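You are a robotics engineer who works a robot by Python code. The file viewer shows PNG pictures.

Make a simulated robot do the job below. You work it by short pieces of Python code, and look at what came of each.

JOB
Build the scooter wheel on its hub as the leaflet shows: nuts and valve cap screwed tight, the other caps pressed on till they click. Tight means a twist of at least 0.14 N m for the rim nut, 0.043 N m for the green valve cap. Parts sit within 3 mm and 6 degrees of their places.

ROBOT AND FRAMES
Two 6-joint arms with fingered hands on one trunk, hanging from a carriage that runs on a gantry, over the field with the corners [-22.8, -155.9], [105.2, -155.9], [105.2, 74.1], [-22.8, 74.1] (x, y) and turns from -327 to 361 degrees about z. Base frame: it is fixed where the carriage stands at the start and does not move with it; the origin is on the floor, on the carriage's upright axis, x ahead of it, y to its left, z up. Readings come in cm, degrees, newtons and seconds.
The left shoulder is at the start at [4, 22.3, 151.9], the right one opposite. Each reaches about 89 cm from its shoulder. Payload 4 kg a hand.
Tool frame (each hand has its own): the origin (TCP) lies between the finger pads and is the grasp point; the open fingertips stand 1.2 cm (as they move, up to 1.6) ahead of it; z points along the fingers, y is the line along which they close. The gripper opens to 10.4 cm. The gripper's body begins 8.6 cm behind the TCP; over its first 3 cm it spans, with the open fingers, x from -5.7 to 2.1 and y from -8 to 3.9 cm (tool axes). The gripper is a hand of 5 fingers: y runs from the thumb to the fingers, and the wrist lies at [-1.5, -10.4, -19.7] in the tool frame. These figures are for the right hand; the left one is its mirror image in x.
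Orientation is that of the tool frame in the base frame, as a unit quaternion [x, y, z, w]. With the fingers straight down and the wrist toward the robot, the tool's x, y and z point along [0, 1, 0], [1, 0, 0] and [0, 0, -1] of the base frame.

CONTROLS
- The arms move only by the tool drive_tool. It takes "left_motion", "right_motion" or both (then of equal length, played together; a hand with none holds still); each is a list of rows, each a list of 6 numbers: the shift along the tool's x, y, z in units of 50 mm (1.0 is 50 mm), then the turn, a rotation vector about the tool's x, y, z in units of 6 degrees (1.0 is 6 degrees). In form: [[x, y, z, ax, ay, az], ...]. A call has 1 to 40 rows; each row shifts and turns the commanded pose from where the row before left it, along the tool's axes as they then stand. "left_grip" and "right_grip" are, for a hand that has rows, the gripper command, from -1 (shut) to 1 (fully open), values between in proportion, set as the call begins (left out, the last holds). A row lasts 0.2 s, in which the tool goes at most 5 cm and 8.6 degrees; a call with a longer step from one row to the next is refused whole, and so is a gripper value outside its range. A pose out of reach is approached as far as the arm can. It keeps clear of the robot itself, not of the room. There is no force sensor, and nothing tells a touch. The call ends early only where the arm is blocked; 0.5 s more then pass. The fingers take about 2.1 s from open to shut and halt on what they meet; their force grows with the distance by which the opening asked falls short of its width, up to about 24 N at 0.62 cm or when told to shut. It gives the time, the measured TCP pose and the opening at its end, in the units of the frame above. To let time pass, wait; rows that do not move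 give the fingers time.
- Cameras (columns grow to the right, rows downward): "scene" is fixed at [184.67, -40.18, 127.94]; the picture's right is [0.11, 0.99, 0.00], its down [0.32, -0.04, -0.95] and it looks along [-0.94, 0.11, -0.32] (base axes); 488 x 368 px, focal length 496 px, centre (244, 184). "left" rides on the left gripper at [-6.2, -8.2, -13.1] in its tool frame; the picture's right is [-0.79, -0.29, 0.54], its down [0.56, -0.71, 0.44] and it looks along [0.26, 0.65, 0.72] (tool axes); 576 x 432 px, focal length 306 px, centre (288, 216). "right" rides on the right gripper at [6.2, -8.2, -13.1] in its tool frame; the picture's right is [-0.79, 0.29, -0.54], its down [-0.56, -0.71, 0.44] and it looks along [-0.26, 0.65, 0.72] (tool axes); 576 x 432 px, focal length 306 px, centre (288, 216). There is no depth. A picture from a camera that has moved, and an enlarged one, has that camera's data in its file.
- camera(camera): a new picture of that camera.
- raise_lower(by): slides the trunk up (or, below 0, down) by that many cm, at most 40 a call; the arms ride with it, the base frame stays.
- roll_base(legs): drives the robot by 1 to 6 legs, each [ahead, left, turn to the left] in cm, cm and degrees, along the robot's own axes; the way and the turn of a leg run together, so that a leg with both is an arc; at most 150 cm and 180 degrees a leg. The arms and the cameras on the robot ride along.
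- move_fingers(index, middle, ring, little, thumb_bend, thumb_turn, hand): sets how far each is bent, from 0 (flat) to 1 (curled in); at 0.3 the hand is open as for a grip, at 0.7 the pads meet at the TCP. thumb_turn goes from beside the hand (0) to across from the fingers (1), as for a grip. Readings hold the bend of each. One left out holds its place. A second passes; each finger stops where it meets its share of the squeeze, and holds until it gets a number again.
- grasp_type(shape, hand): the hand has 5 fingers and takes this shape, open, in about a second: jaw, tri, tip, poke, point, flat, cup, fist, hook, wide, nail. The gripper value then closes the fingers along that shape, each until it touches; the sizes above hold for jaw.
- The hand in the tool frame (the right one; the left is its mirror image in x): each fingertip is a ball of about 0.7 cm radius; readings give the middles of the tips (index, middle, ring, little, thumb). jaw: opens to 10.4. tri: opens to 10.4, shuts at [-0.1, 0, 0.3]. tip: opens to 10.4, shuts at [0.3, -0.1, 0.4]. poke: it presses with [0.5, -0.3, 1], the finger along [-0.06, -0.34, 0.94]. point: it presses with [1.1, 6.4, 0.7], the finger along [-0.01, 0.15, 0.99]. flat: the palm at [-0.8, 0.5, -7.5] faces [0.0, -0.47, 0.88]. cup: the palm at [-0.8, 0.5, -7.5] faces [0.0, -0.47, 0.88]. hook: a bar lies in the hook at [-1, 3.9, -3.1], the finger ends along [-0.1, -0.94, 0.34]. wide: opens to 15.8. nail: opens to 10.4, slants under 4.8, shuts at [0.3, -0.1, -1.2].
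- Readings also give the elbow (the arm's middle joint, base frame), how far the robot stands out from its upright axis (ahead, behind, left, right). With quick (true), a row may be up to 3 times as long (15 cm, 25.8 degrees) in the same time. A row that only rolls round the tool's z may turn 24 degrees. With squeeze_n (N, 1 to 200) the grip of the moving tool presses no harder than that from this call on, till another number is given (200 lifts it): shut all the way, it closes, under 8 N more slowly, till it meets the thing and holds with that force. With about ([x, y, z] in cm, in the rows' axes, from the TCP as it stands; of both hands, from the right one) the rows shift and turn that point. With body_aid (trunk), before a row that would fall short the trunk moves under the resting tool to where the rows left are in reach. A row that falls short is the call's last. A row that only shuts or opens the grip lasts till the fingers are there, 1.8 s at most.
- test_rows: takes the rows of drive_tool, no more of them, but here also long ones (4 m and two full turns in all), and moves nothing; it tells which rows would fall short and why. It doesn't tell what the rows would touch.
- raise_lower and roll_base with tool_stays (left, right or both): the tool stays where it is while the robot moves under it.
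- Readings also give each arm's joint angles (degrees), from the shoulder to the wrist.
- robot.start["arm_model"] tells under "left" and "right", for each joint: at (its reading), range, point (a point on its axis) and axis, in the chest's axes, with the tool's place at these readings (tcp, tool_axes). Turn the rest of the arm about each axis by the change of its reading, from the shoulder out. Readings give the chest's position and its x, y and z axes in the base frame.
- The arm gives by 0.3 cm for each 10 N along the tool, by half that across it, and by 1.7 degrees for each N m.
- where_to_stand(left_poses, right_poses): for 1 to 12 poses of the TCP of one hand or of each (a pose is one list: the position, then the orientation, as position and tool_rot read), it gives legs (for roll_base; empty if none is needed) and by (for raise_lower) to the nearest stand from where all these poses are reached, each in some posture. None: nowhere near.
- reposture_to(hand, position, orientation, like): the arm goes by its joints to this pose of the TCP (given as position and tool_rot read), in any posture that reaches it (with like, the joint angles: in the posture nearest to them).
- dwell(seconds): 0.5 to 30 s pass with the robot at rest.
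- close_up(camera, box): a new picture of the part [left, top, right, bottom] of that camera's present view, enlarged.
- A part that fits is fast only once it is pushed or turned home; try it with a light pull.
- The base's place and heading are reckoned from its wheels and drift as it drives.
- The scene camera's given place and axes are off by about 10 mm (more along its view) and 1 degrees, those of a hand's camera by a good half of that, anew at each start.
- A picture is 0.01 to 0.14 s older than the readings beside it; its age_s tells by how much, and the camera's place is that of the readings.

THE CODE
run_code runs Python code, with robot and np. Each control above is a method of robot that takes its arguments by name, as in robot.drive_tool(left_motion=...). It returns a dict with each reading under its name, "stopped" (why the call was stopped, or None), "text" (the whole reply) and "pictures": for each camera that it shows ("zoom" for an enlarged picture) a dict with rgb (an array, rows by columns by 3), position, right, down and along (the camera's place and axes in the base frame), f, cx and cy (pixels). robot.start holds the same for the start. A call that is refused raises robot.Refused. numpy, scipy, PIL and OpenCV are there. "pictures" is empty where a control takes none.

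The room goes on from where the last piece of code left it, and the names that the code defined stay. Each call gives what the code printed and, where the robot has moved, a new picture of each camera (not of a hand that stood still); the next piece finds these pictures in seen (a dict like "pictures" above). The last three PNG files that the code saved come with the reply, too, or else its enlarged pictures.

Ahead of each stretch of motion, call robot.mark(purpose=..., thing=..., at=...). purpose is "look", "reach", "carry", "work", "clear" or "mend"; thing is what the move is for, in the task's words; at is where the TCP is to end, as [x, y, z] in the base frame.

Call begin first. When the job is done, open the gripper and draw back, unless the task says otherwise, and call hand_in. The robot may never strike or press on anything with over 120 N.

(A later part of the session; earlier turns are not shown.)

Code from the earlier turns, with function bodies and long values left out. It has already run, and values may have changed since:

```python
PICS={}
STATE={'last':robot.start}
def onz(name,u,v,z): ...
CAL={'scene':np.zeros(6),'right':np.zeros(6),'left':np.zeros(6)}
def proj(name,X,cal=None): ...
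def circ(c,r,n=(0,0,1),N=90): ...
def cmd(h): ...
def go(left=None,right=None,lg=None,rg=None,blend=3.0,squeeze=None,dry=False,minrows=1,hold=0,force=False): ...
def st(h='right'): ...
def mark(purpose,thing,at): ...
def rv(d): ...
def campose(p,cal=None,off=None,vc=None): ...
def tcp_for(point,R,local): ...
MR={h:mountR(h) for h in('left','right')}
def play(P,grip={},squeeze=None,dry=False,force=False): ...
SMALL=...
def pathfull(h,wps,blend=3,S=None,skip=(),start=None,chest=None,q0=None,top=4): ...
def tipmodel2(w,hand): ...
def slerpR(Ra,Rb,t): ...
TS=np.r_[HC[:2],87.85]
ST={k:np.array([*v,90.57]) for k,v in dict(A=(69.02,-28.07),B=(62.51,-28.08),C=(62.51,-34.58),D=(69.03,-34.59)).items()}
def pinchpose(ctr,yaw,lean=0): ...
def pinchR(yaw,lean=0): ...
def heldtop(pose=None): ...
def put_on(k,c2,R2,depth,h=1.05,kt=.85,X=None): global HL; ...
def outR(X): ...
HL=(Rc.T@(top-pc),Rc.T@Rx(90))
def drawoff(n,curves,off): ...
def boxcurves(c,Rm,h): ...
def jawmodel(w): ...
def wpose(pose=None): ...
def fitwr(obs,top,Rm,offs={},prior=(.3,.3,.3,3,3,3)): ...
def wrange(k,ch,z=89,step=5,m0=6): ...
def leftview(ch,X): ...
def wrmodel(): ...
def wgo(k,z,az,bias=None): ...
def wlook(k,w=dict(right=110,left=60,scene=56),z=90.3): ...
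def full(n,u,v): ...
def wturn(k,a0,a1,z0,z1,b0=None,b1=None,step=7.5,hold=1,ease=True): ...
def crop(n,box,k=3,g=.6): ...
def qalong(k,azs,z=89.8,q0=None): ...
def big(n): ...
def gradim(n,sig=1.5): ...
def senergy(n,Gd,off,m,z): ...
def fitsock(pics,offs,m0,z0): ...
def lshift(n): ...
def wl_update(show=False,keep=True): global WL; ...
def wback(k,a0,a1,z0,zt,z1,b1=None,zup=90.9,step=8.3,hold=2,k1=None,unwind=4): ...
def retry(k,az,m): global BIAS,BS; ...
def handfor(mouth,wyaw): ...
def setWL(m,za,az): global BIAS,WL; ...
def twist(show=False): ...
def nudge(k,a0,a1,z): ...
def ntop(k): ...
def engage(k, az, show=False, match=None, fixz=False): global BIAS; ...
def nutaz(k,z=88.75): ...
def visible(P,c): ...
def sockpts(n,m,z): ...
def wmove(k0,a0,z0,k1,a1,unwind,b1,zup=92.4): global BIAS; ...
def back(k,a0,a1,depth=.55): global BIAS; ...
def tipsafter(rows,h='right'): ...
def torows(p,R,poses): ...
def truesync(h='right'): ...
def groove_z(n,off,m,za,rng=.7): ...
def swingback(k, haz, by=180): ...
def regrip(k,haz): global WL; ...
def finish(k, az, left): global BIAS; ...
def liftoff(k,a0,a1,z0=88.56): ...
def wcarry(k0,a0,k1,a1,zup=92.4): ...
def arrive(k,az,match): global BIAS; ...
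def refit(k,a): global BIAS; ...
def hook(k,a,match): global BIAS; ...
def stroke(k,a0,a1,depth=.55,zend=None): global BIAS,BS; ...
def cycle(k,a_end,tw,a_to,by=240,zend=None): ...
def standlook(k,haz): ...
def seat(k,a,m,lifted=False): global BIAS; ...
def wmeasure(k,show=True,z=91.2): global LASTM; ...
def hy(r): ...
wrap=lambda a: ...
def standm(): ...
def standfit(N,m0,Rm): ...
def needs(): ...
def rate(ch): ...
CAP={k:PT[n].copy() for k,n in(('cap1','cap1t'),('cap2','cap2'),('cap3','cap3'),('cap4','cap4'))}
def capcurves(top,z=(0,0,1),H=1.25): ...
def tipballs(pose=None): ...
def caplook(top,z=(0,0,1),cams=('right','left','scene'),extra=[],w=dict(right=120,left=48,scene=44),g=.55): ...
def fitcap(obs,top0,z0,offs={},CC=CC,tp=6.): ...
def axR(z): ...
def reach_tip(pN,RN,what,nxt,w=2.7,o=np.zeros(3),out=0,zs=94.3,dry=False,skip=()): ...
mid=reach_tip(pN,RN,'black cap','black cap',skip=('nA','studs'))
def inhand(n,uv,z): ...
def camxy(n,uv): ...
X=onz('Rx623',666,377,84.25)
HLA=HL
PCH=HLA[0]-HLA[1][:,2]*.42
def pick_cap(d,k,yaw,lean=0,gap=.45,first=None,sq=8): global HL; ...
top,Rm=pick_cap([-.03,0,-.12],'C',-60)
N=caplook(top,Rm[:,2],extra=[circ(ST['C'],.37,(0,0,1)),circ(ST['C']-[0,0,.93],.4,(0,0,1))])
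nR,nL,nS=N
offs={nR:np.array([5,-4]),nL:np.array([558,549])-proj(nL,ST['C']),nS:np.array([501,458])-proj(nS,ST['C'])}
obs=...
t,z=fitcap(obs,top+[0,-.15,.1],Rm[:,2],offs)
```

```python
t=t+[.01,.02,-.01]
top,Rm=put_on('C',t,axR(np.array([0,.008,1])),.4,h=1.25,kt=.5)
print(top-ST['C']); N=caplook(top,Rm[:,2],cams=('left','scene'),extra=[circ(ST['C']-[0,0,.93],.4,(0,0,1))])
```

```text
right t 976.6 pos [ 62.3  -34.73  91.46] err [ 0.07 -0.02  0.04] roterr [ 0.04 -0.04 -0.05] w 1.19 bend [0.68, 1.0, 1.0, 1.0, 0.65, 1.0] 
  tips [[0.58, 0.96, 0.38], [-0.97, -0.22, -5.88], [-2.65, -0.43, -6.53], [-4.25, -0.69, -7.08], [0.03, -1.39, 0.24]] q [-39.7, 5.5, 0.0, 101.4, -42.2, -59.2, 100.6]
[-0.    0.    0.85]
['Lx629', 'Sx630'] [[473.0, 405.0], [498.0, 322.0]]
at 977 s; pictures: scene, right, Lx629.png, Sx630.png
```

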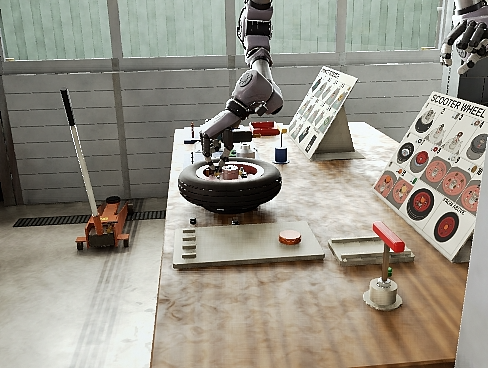

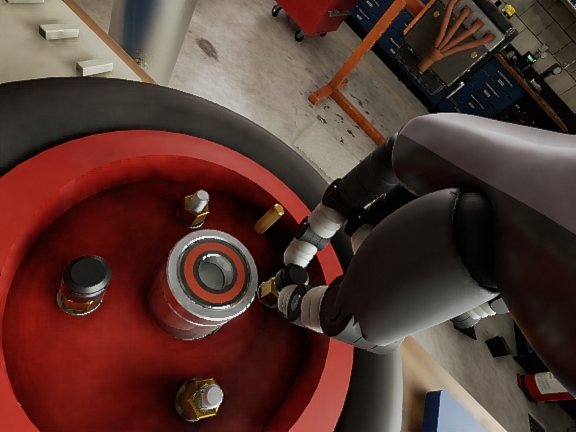

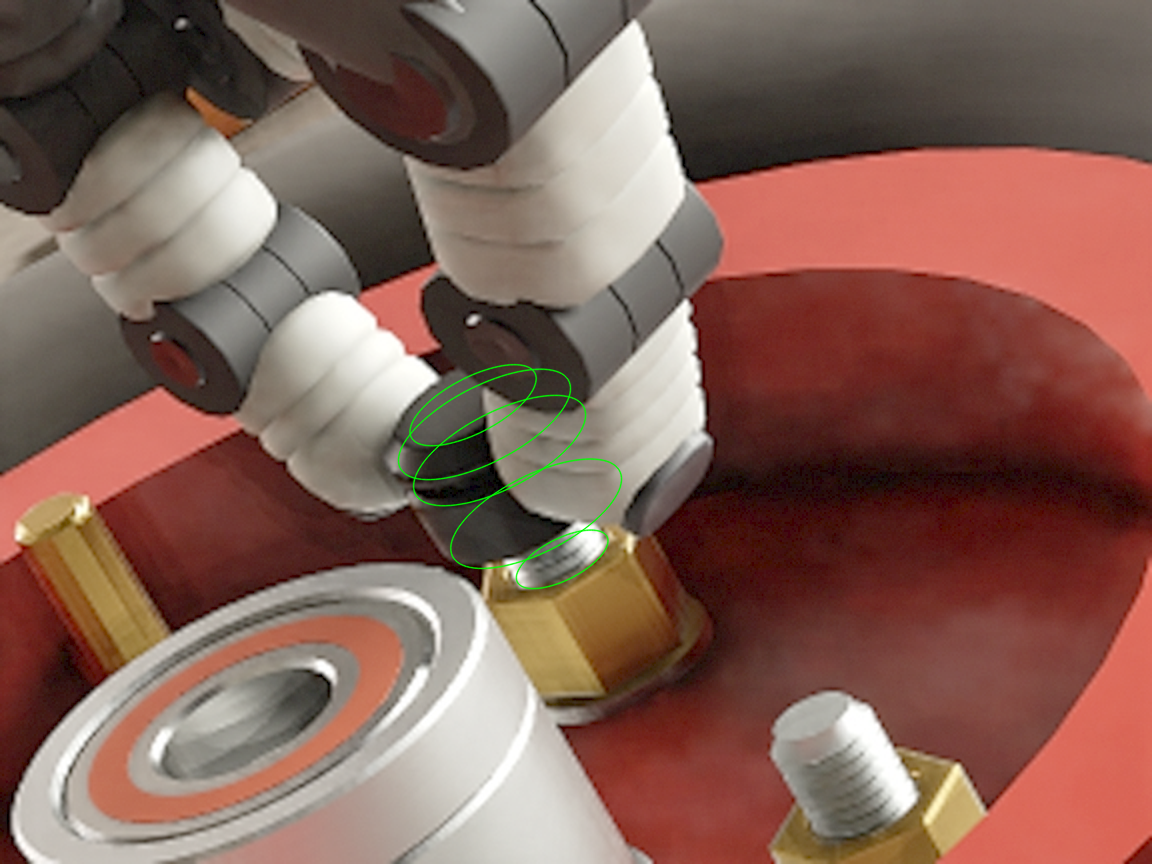

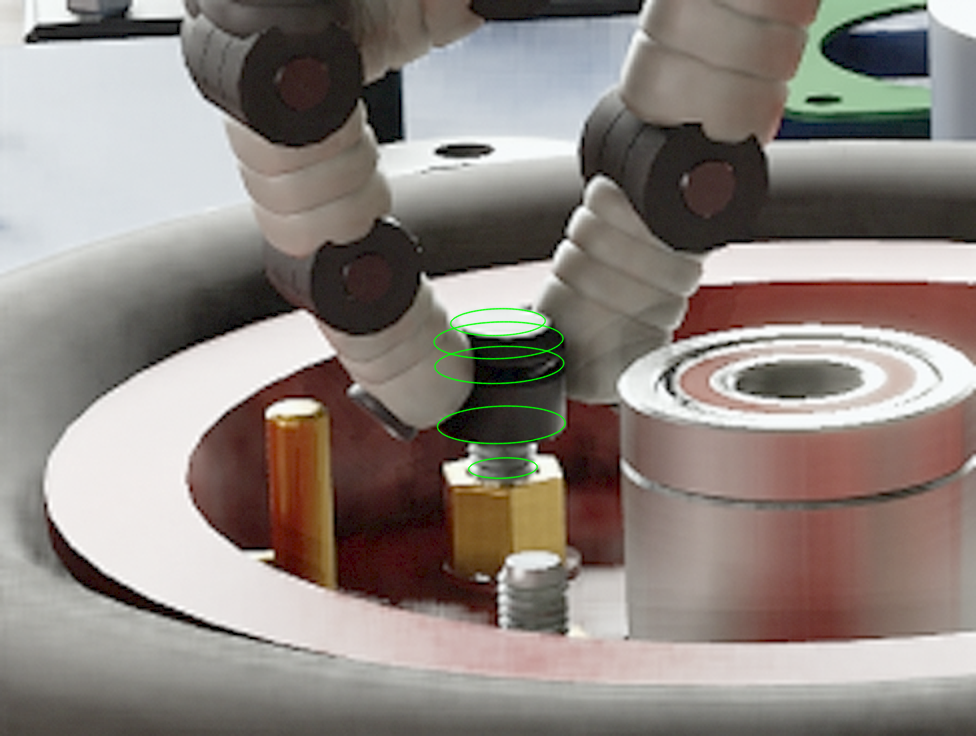

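```python
def press_cap(k,top,total=None):
    pc,Rc=cmd('right'); D=(top[2]-91.07+.53) if total is None else total; mark('work','black cap',pc+[0,0,-D])
    play({'right':[(pc+[0,0,-D*f],Rc) for f in (.04,.17,.33,.5,.66,.8,.92,1,1)]},{'right':-1},squeeze=20); st('right')
    return caplook(np.r_[ST[k][:2],91.07],(0,0,1),cams=('left','scene'))
def pull_cap(k,D=.95):
    pc,Rc=cmd('right')
    play({'right':[(pc+[0,0,d],Rc) for d in (.15,.3,.36,.4,.52,.67,.82,D)]},{'right':-1},squeeze=2.5); st('right')
    return caplook(np.r_[ST[k][:2],91.07],(0,0,1),cams=('left','scene'))
N=press_cap('C',top)
```

```text
right t 978.5 pos [ 62.22 -34.72  90.86] err [-0.01 -0.01  0.32] roterr [-0.06 -0.17  0.07] w 1.06 bend [0.69, 1.0, 1.0, 1.0, 0.65, 1.0] 
  tips [[0.57, 0.93, 0.28], [-1.03, -0.23, -5.79], [-2.65, -0.43, -6.53], [-4.35, -0.65, -6.96], [-0.13, -1.24, 0.21]] q [-39.3, 5.3, 0.0, 100.0, -42.9, -58.3, 101.4]
['Lx631', 'Sx632'] [[468.0, 411.0], [499.0, 329.0]]
at 979 s; pictures: scene, right, Lx631.png, Sx632.png
```

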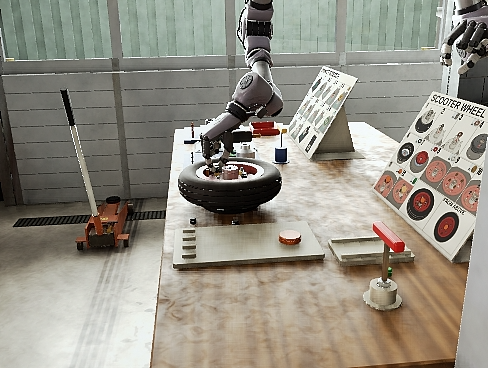

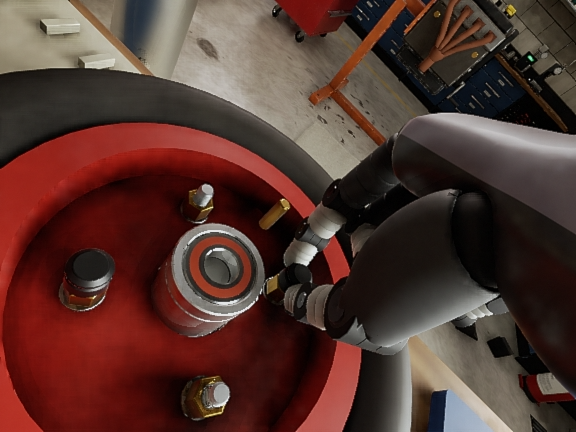

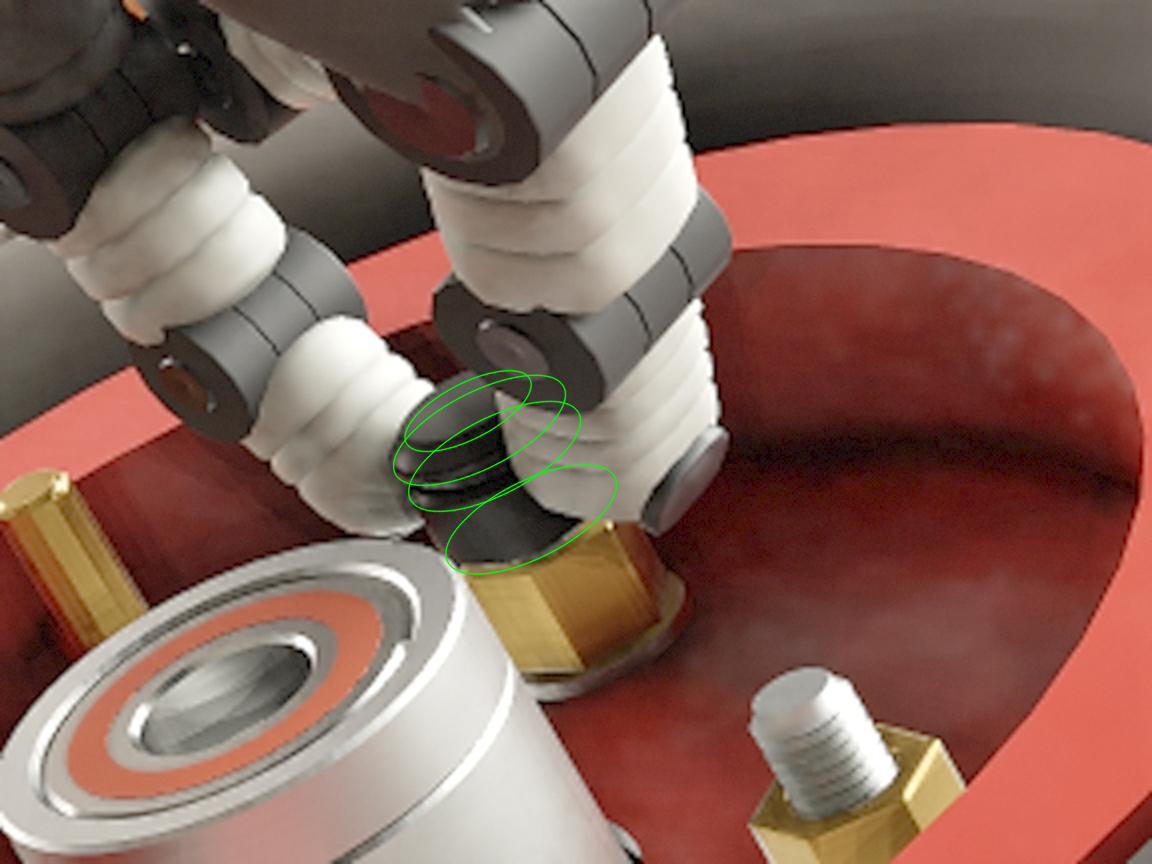

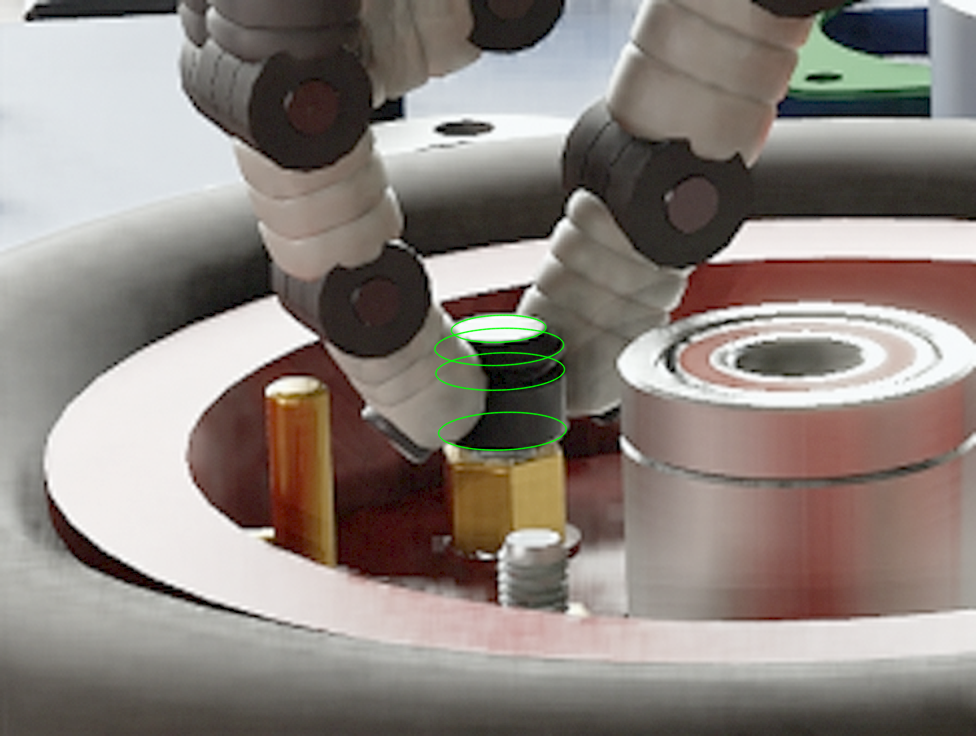

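```python
N=pull_cap('C')
```

```text
right t 980.6 pos [ 62.2  -34.74  91.42] err [-0.03 -0.03 -0.07] roterr [ 0.04 -0.04  0.07] w 1.18 bend [0.67, 0.97, 0.99, 1.0, 0.65, 1.0] 
  tips [[0.6, 1.11, 0.38], [-0.95, -0.26, -5.28], [-2.58, -0.72, -6.04], [-4.14, -0.92, -6.68], [0.04, -1.48, 0.26]] q [-39.8, 5.5, 0.0, 101.5, -42.3, -59.1, 100.7]
['Lx633', 'Sx634'] [[467.0, 412.0], [499.0, 329.0]]
at 981 s; pictures: scene, right, Lx633.png, Sx634.png
```

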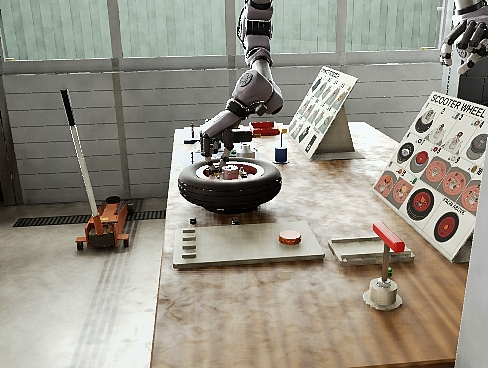

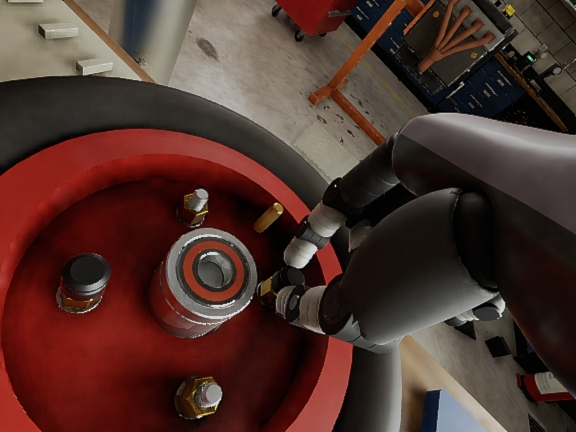

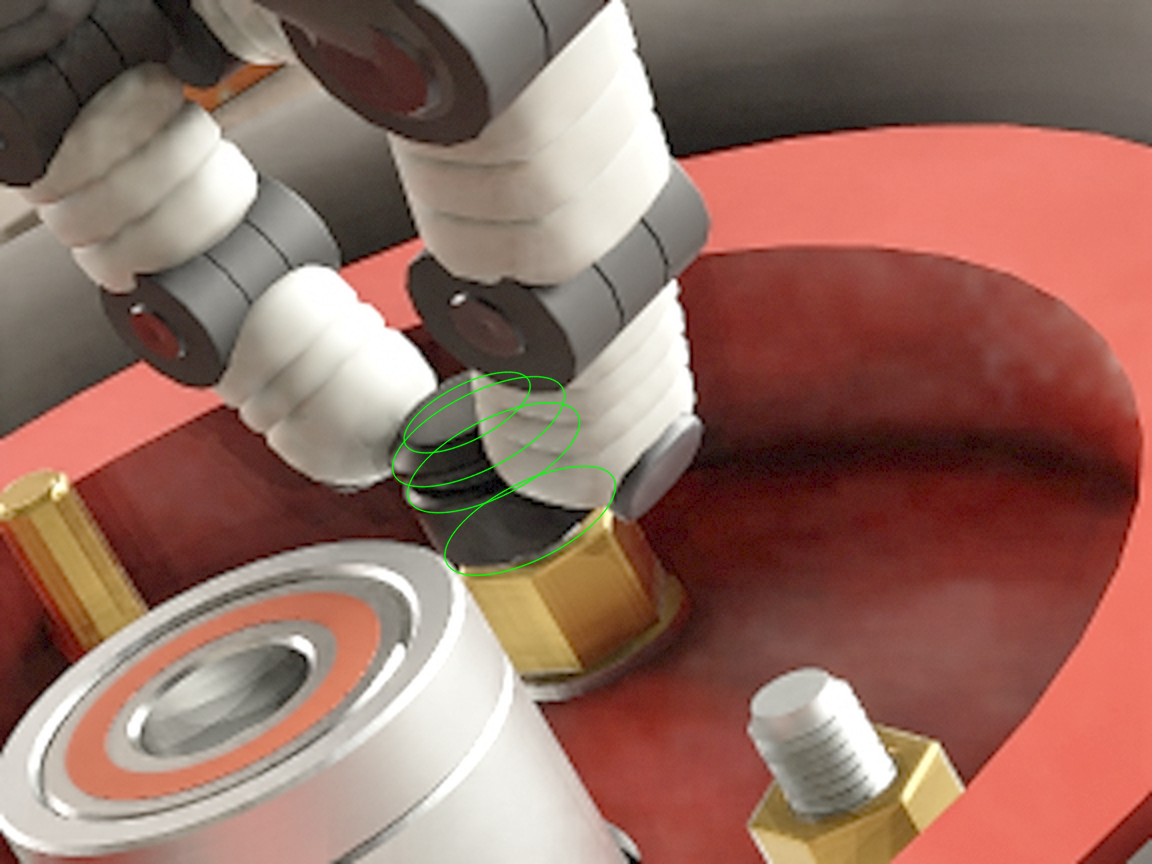

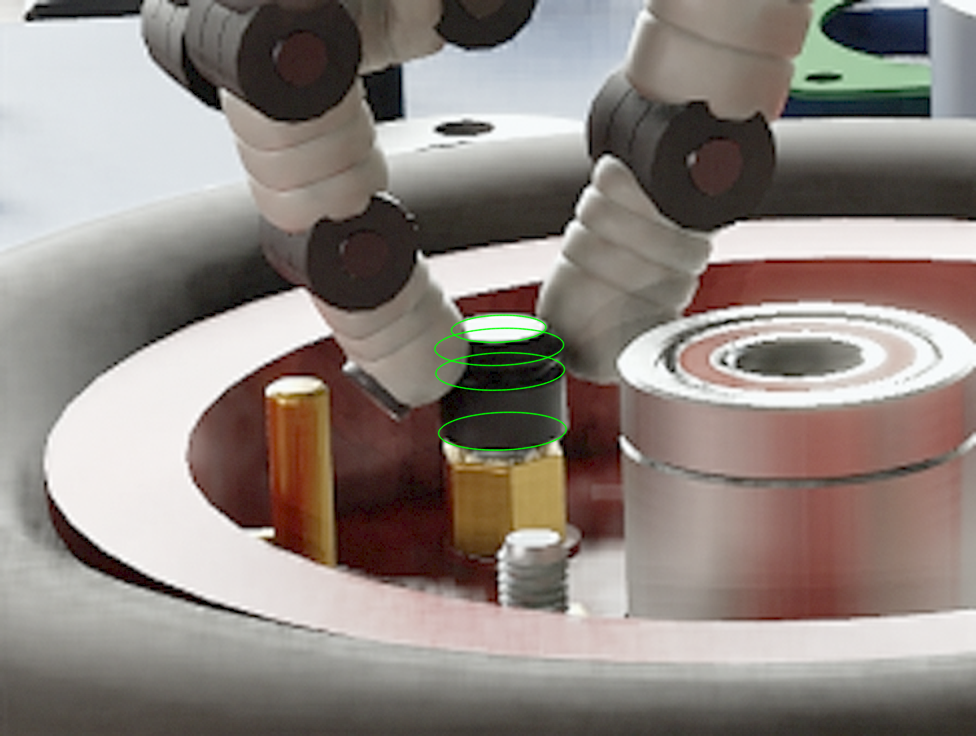

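```python
SMALL['nC']=(ST['C'][:2],.75,91.08)
for k in('cap2','cap3'): SMALL[k]=(CAP[k][:2],.75,83.25)
o=outR(CAP['cap3']); print(o,TS)
for y,l in ((51,5),(51,8),(51,11),(45,8),(57,8)):
    pN,RN=pinchpose(np.r_[CAP['cap3'][:2],83.25-.42],y,l); print(y,l,RN[:,2].round(2)); reach_tip(pN,RN,'','',o=o,out=2.2,dry=True,skip=('nC','studs','table'))
```

```text
[ 0.77 -0.64  0.  ] [ 65.7  -31.44  87.95]
51 5 [-0.02  0.11 -0.99]
right rows 22 ikerr 0 qmin [-43.   6.  54. -42. -61. -84.] qmax [ -1.  49. 108.  88. -23. 100.] [(0.58, 'thumb', 'cap3'), (0.66, 'index', 'cap3'), (0.77, 'thumb', 'tyre'), (1.12, 'index', 'red'), (1.21, 'index', 'valve'), (1.54, 'thumb', 'post'), (1.76, 'thumb', 'valve')]
51 8 [-0.06  0.14 -0.99]
right rows 22 ikerr 0 qmin [-43.   6.  50. -42. -61. -84.] qmax [  2.  49. 108.  89. -24. 100.] [(0.58, 'thumb', 'cap3'), (0.66, 'index', 'cap3'), (1.12, 'index', 'red'), (1.13, 'thumb', 'tyre'), (1.21, 'index', 'valve'), (1.54, 'thumb', 'post'), (1.79, 'thumb', 'valve')]
51 11 [-0.1   0.17 -0.98]
right rows 22 ikerr 0 qmin [-44.   6.  44. -42. -61. -85.] qmax [  6.  49. 108.  89. -25. 100.] [(0.58, 'thumb', 'cap3'), (0.66, 'index', 'cap3'), (1.12, 'index', 'red'), (1.21, 'index', 'valve'), (1.48, 'thumb', 'tyre'), (1.54, 'thumb', 'post'), (1.83, 'thumb', 'valve')]
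45 8 [-0.05  0.15 -0.99]
right rows 22 ikerr 0 qmin [-43.   6.  54. -42. -61. -78.] qmax [ -2.  49. 108.  88. -24. 100.] [(0.56, 'thumb', 'cap3'), (0.66, 'index', 'cap3'), (0.77, 'thumb', 'tyre'), (1.1, 'index', 'red'), (1.18, 'index', 'valve'), (1.54, 'thumb', 'post'), (1.81, 'thumb', 'valve')]
57 8 [-0.08  0.13 -0.99]
right rows 23 ikerr 0 qmin [-44.   6.  44. -42. -62. -91.] qmax [  6.  50. 108.  89. -24. 100.] [(0.59, 'thumb', 'cap3'), (0.66, 'index', 'cap3'), (1.15, 'index', 'red'), (1.23, 'index', 'valve'), (1.48, 'thumb', 'tyre'), (1.54, 'thumb', 'post'), (1.78, 'thumb', 'valve')]
at 981 s; pictures: none, as the robot has not moved
```

```python
top3=np.r_[CAP['cap3'][:2],83.25]
pN,RN=pinchpose(top3-[0,0,.38],51,6); mid=reach_tip(pN,RN,'black cap','black cap',o=o,out=2.2,skip=('nC','studs','table')); print(mid-top3)
N=caplook(top3,cams=('right','scene'))
```

```text
right rows 22 ikerr 0 qmin [-43.   6.  53. -42. -61. -84.] qmax [ -0.  49. 108.  88. -24. 100.] [(0.58, 'thumb', 'cap3'), (0.66, 'index', 'cap3'), (0.89, 'thumb', 'tyre'), (1.12, 'index', 'red'), (1.21, 'index', 'valve'), (1.54, 'thumb', 'post'), (1.77, 'thumb', 'valve')]
right t 985.5 pos [ 77.7  -41.43  83.12] err [-0.02 -0.12 -0.06] roterr [-0.04 -0.09  0.06] w 2.62 bend [0.6, 0.93, 0.95, 0.96, 0.59, 1.0] 
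  tips [[0.68, 2.0, 0.39], [-0.97, -0.34, -4.68], [-2.58, -0.66, -5.49], [-4.19, -1.07, -6.17], [0.0, -2.06, 0.32]] q [-0.7, 34.4, 0.0, 53.9, 87.9, -53.2, -83.5]
balls [ 78.91 -39.67  82.89] [ 76.02 -42.6   82.72]
[-0.01 -0.   -0.44]
['Rx635', 'Sx636'] [[634.0, 379.0], [494.0, 320.0]]
at 986 s; pictures: scene, right, Rx635.png, Sx636.png
```

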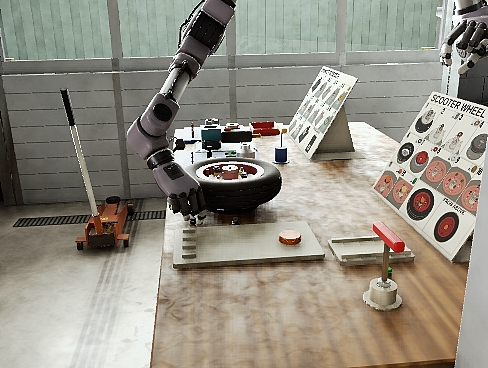

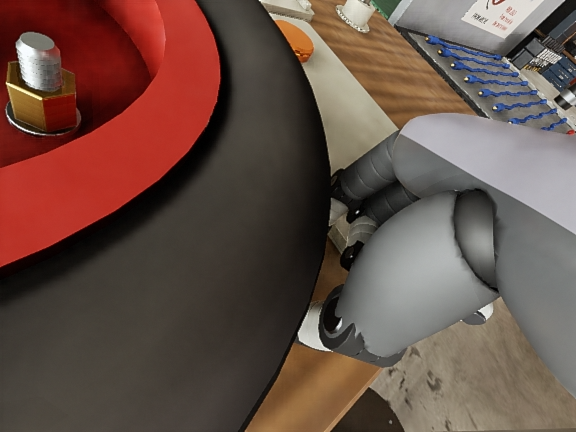

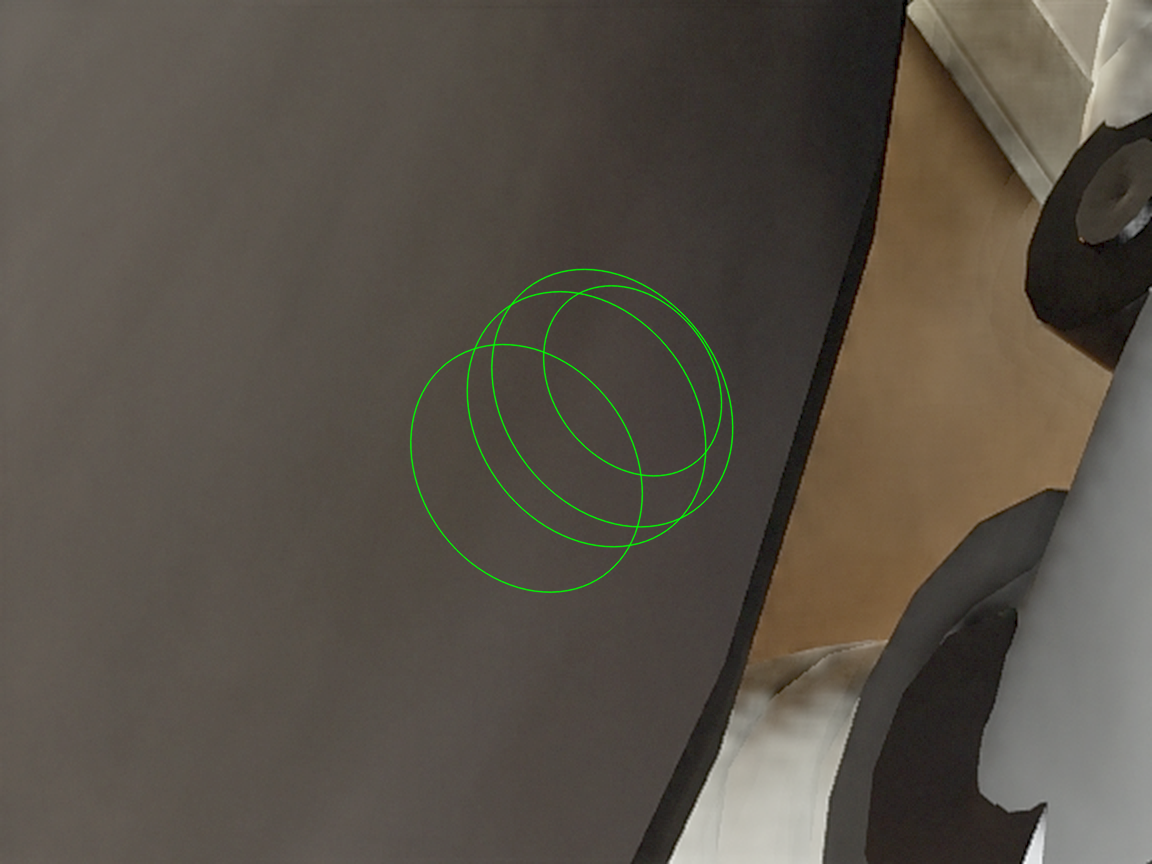

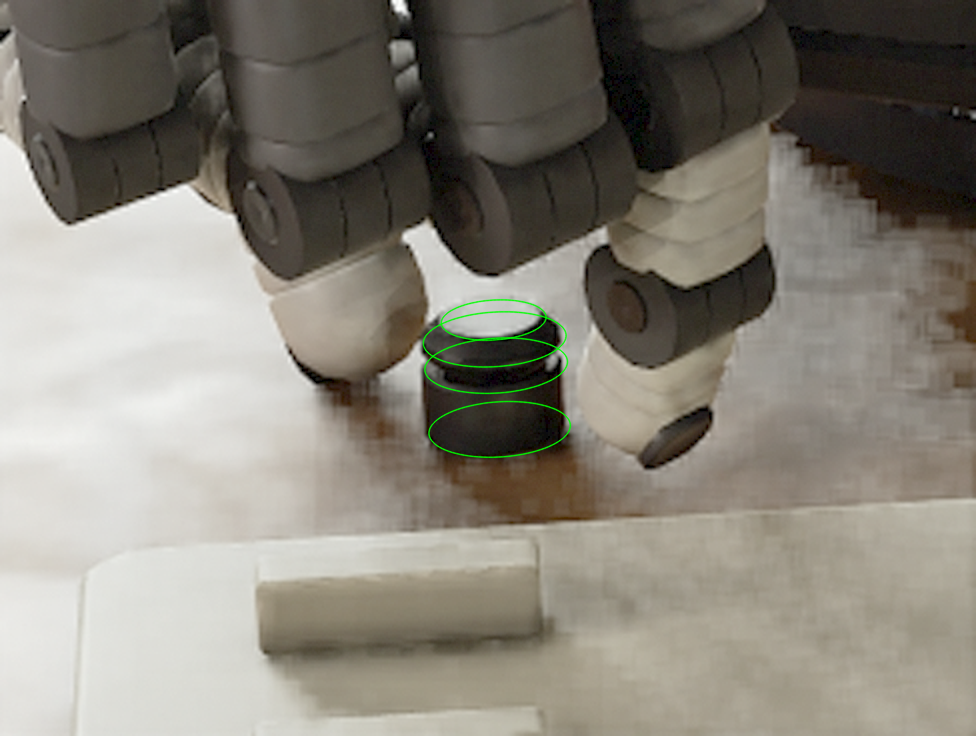

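```python
I_,T_=tipballs(); print(proj(N[1],I_),proj(N[1],T_))
SMALL.pop('cap3'); PCH=np.array([.33,-.2,.42])
top,Rm=pick_cap([0,-.02,-.03],'B',45,6,first=o*2.0+[0,0,4.5])
N=caplook(top,Rm[:,2],extra=[circ(ST['B'],.37,(0,0,1)),circ(ST['B']-[0,0,.93],.4,(0,0,1))])
```

```text
[637.21 395.82] [356.62 321.8 ]
right t 988.1 pos [ 77.61 -41.35  83.16] err [-0.11 -0.02  0.01] roterr [-0.15 -0.04  0.07] w 0.77 bend [0.7, 0.99, 1.0, 1.0, 0.65, 1.0] 
  tips [[0.58, 0.81, 0.38], [-1.01, -0.33, -5.59], [-2.74, -0.56, -6.38], [-4.24, -0.81, -6.9], [-0.07, -1.54, 0.3]] q [-0.6, 34.4, 0.0, 53.8, 87.8, -53.2, -83.4]
right rows 12 ikerr 0 qmin [-51.  34.  54.  57. -54. -83.] qmax [ -1.  50. 116.  89. -26. -32.] [(0.97, 'thumb', 'tyre'), (1.16, 'part', 'post'), (1.2, 'part', 'nB'), (1.44, 'thumb', 'post')]
right t 991.1 pos [ 62.76 -28.32  92.31] err [-0.07 -0.02  0.07] roterr [-0.21 -0.09  0.21] w 0.71 bend [0.69, 1.0, 1.0, 1.0, 0.66, 1.0] 
  tips [[0.58, 0.81, 0.38], [-0.98, -0.25, -5.88], [-2.7, -0.45, -6.59], [-4.27, -0.66, -7.04], [-0.05, -1.53, 0.25]] q [-49.2, 36.6, 0.0, 113.5, 59.1, -27.3, -37.1]
['Rx637', 'Lx638', 'Sx639'] [[634.0, 388.0], [460.0, 399.0], [497.0, 314.0]]
at 991 s; pictures: scene, right, Rx637.png, Lx638.png, Sx639.png
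```

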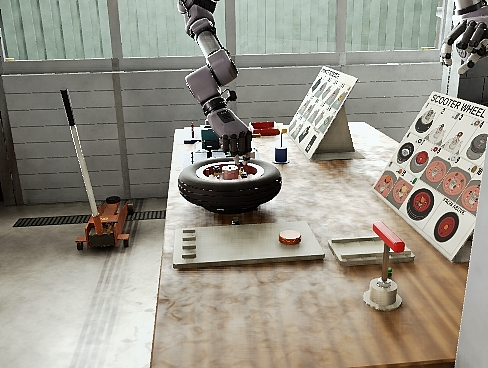

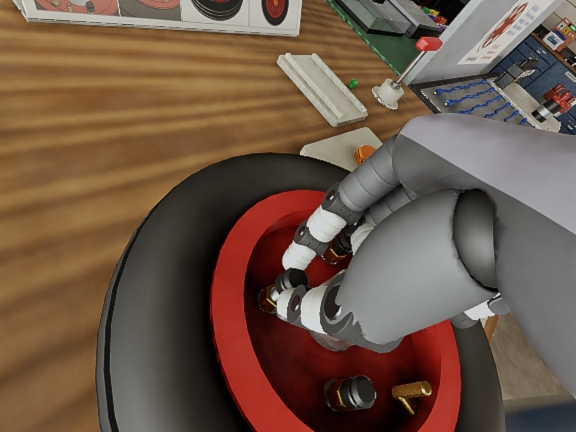

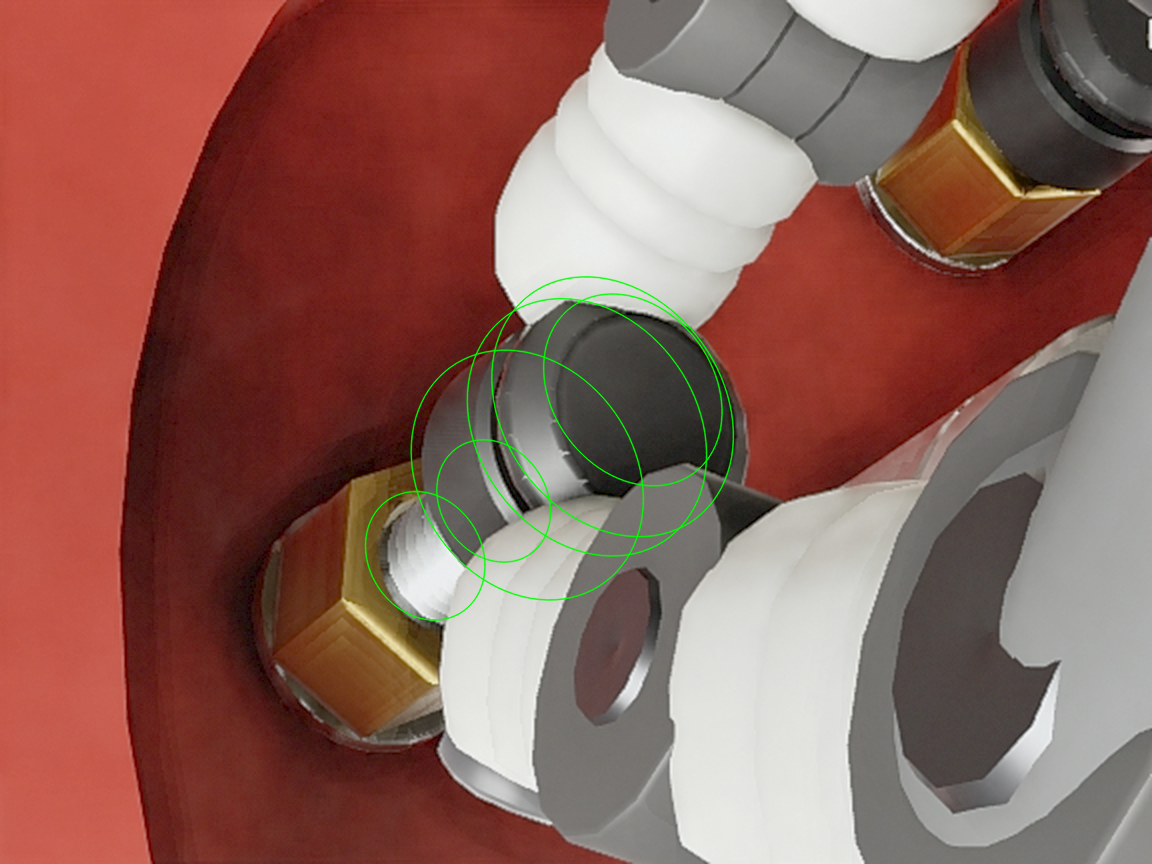

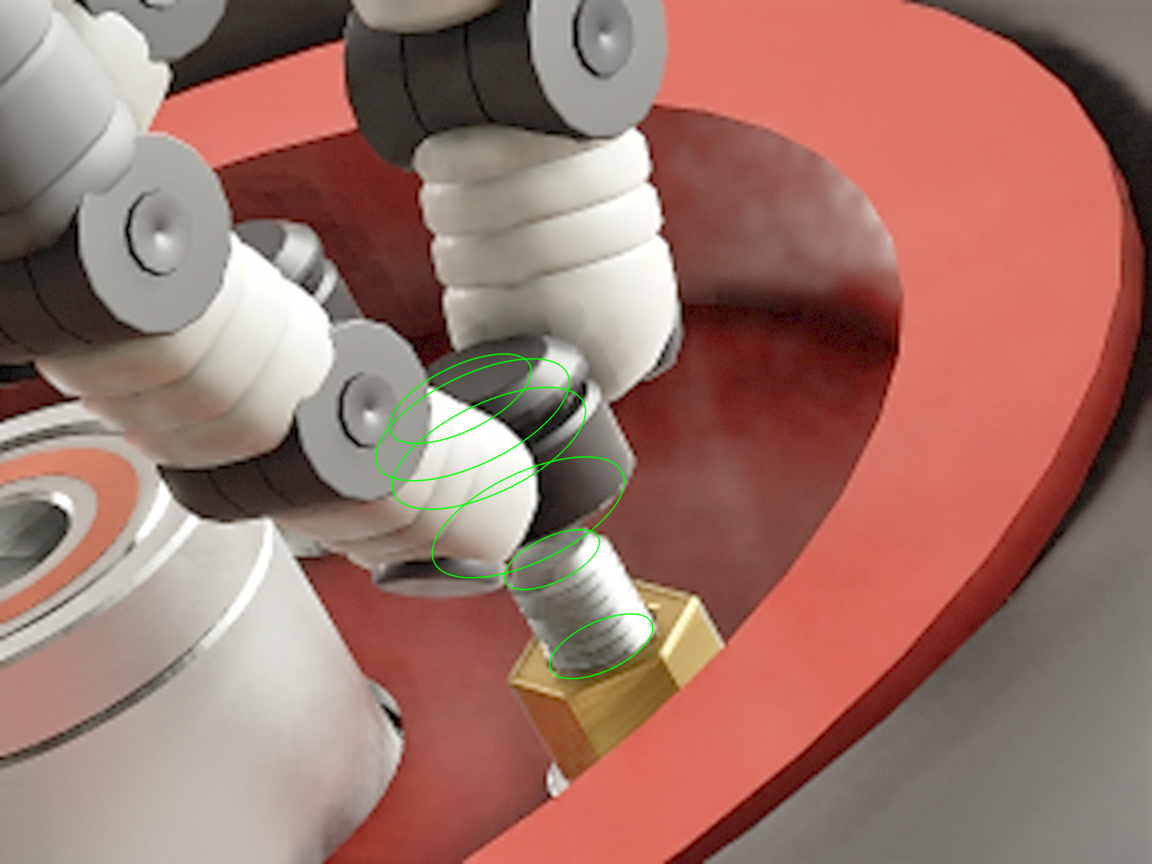

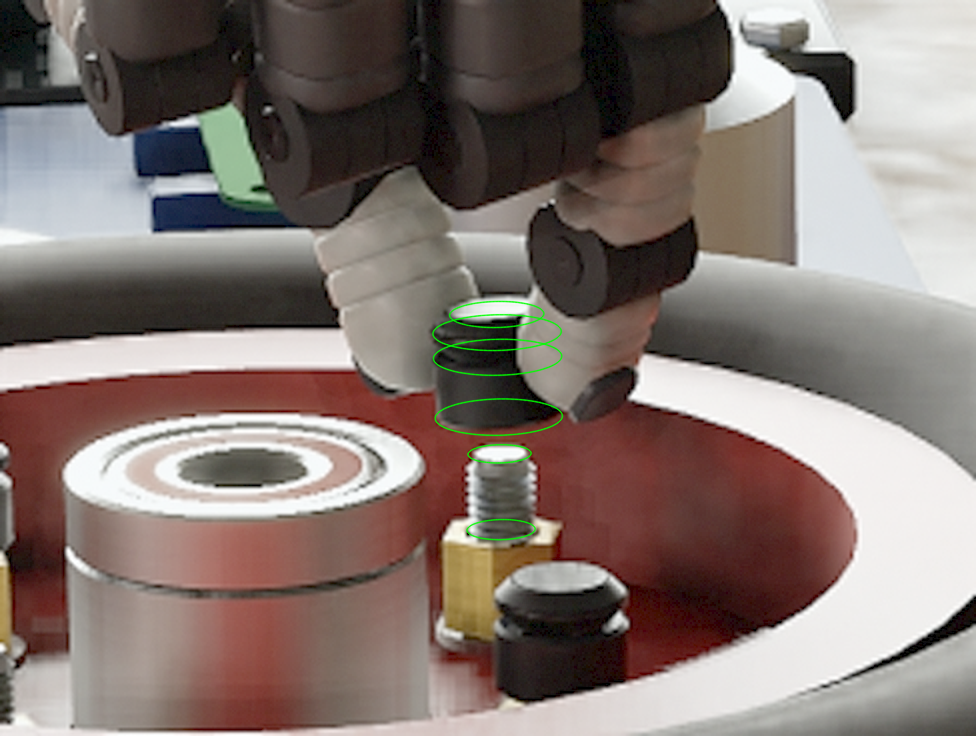

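```python
nR,nL,nS=N
offs={nR:np.array([15,4]),nL:np.array([552,559])-proj(nL,ST['B']),nS:np.array([502,453])-proj(nS,ST['B'])}; print(offs)
obs=[(nR,'t',[(557,390),(568,448),(590,485),(575,338),(620,312),(700,345),(733,420)]),(nR,'b',[(422,460),(428,510),(445,545),(465,565),(435,405)]),(nR,'s',[(478,425),(485,480),(505,518)]),(nR,'side',[(480,358)]),
(nL,'t',[(470,347),(520,336),(543,350),(510,388),(435,370)]),(nL,'b',[(635,468),(620,495),(585,520),(545,538)]),(nL,'side',[(620,435)]),
(nS,'t',[(495,296),(448,311),(495,322)]),(nS,'b',[(500,429),(460,426),(540,425)]),(nS,'side',[(435,390),(436,405)])]
t,z=fitcap(obs,top+[-.15,0,.05],Rm[:,2],offs); print(t-z*1.25-ST['B'])
```

```text
{'Rx637': array([15,  4]), 'Lx638': array([ 0.39, -0.53]), 'Sx639': array([ 2.42, -0.85])}
top [ 62.35 -28.14  92.33] tilt [-1.8 -3.6] sd [0.01 0.01 0.01 0.79 0.79] rms 1.18
[-0.1   0.    0.51]
at 991 s; pictures: Rx637.png, Lx638.png, Sx639.png
```

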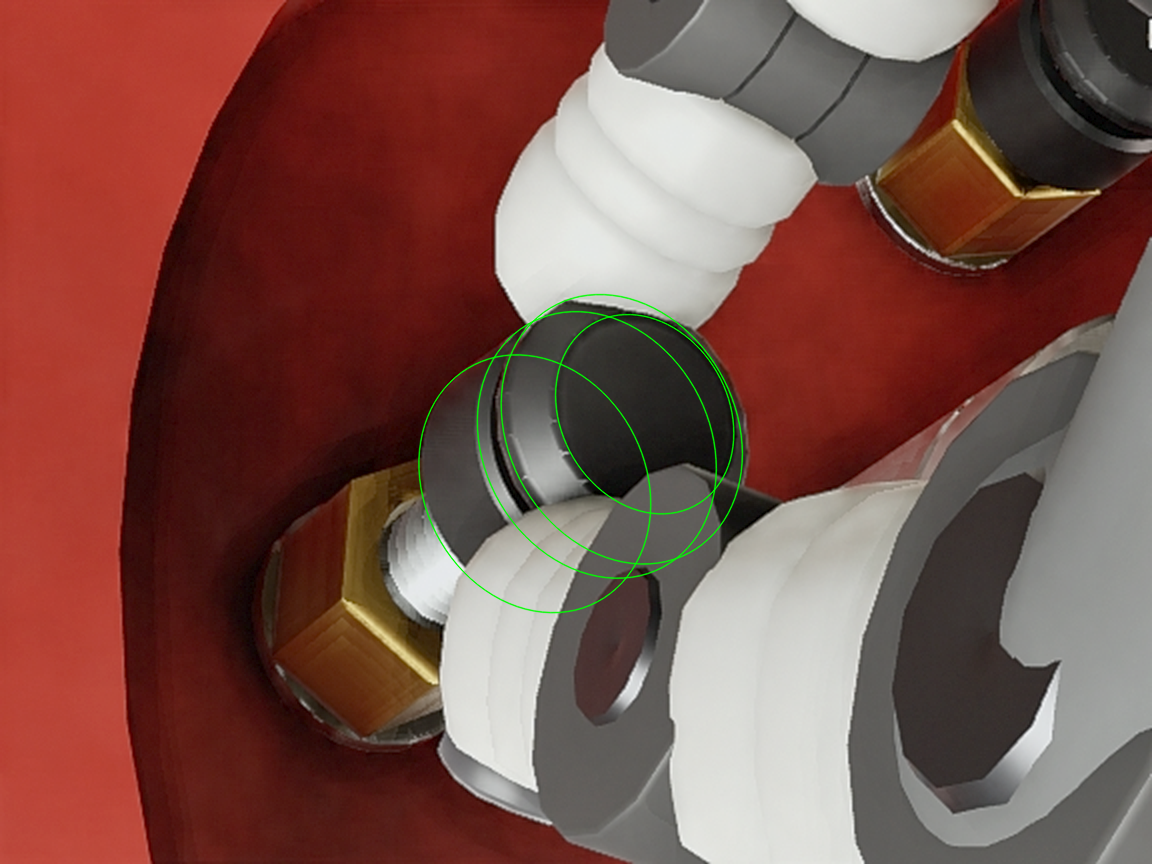

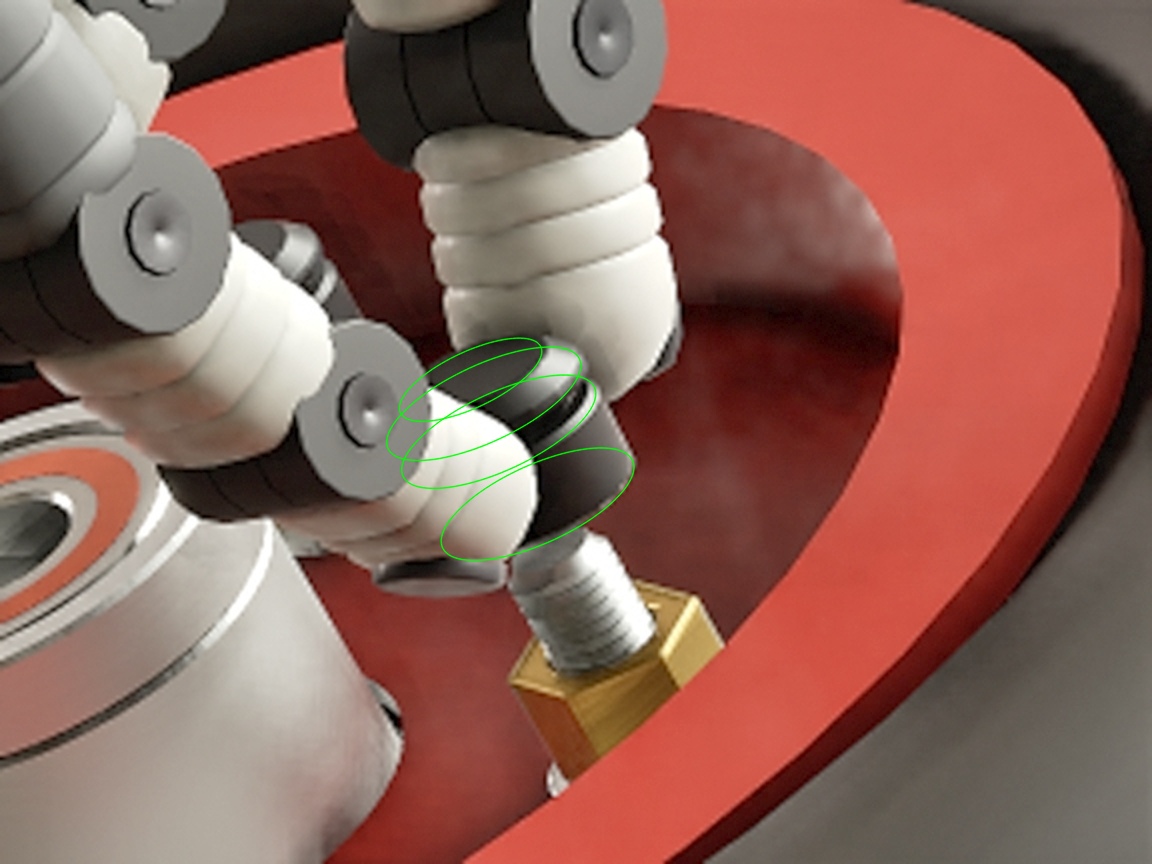

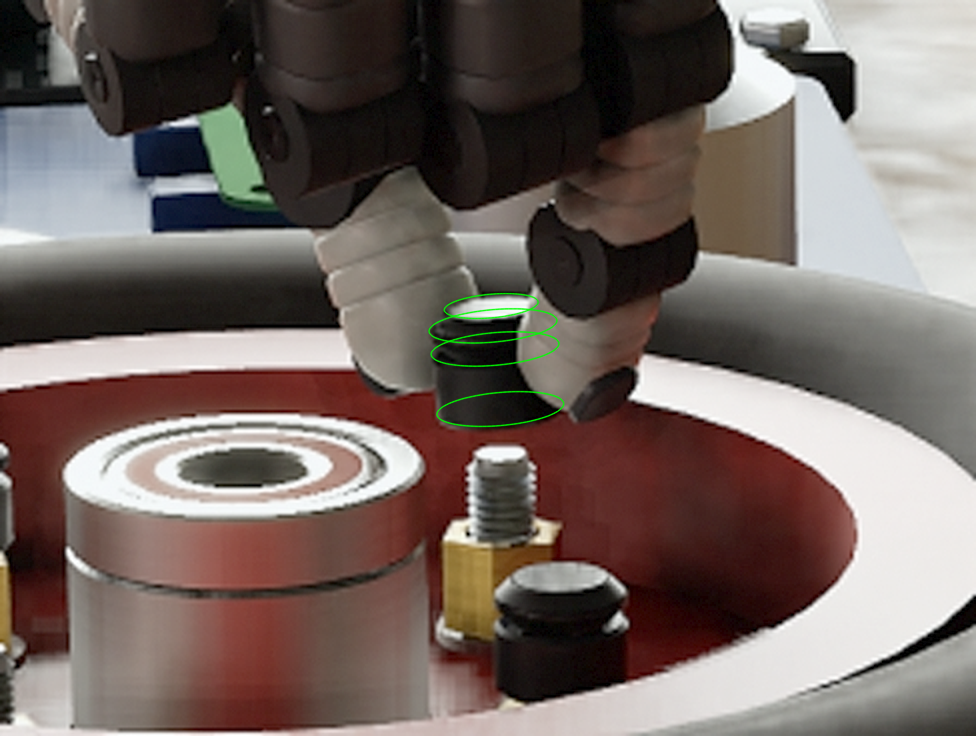

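```python
top,Rm=put_on('B',t+[.01,-.01,-.02],axR(z),.4,h=1.25,kt=.6)
print(top-ST['B']); N=caplook(top,Rm[:,2],cams=('left','scene'),extra=[circ(ST['B']-[0,0,.93],.4,(0,0,1))])
```

```text
right t 992.8 pos [ 62.93 -28.1   91.3 ] err [-0.02  0.15 -0.05] roterr [ 0.08 -0.07  0.04] w 0.71 bend [0.69, 1.0, 1.0, 1.0, 0.66, 1.0] 
  tips [[0.58, 0.81, 0.38], [-0.98, -0.25, -5.88], [-2.7, -0.45, -6.59], [-4.27, -0.66, -7.04], [-0.05, -1.53, 0.25]] q [-47.4, 33.6, 0.0, 112.4, 53.9, -30.0, -35.3]
[-0.02 -0.03  0.85]
['Lx640', 'Sx641'] [[457.0, 404.0], [495.0, 317.0]]
at 993 s; pictures: scene, right, Lx640.png, Sx641.png
```

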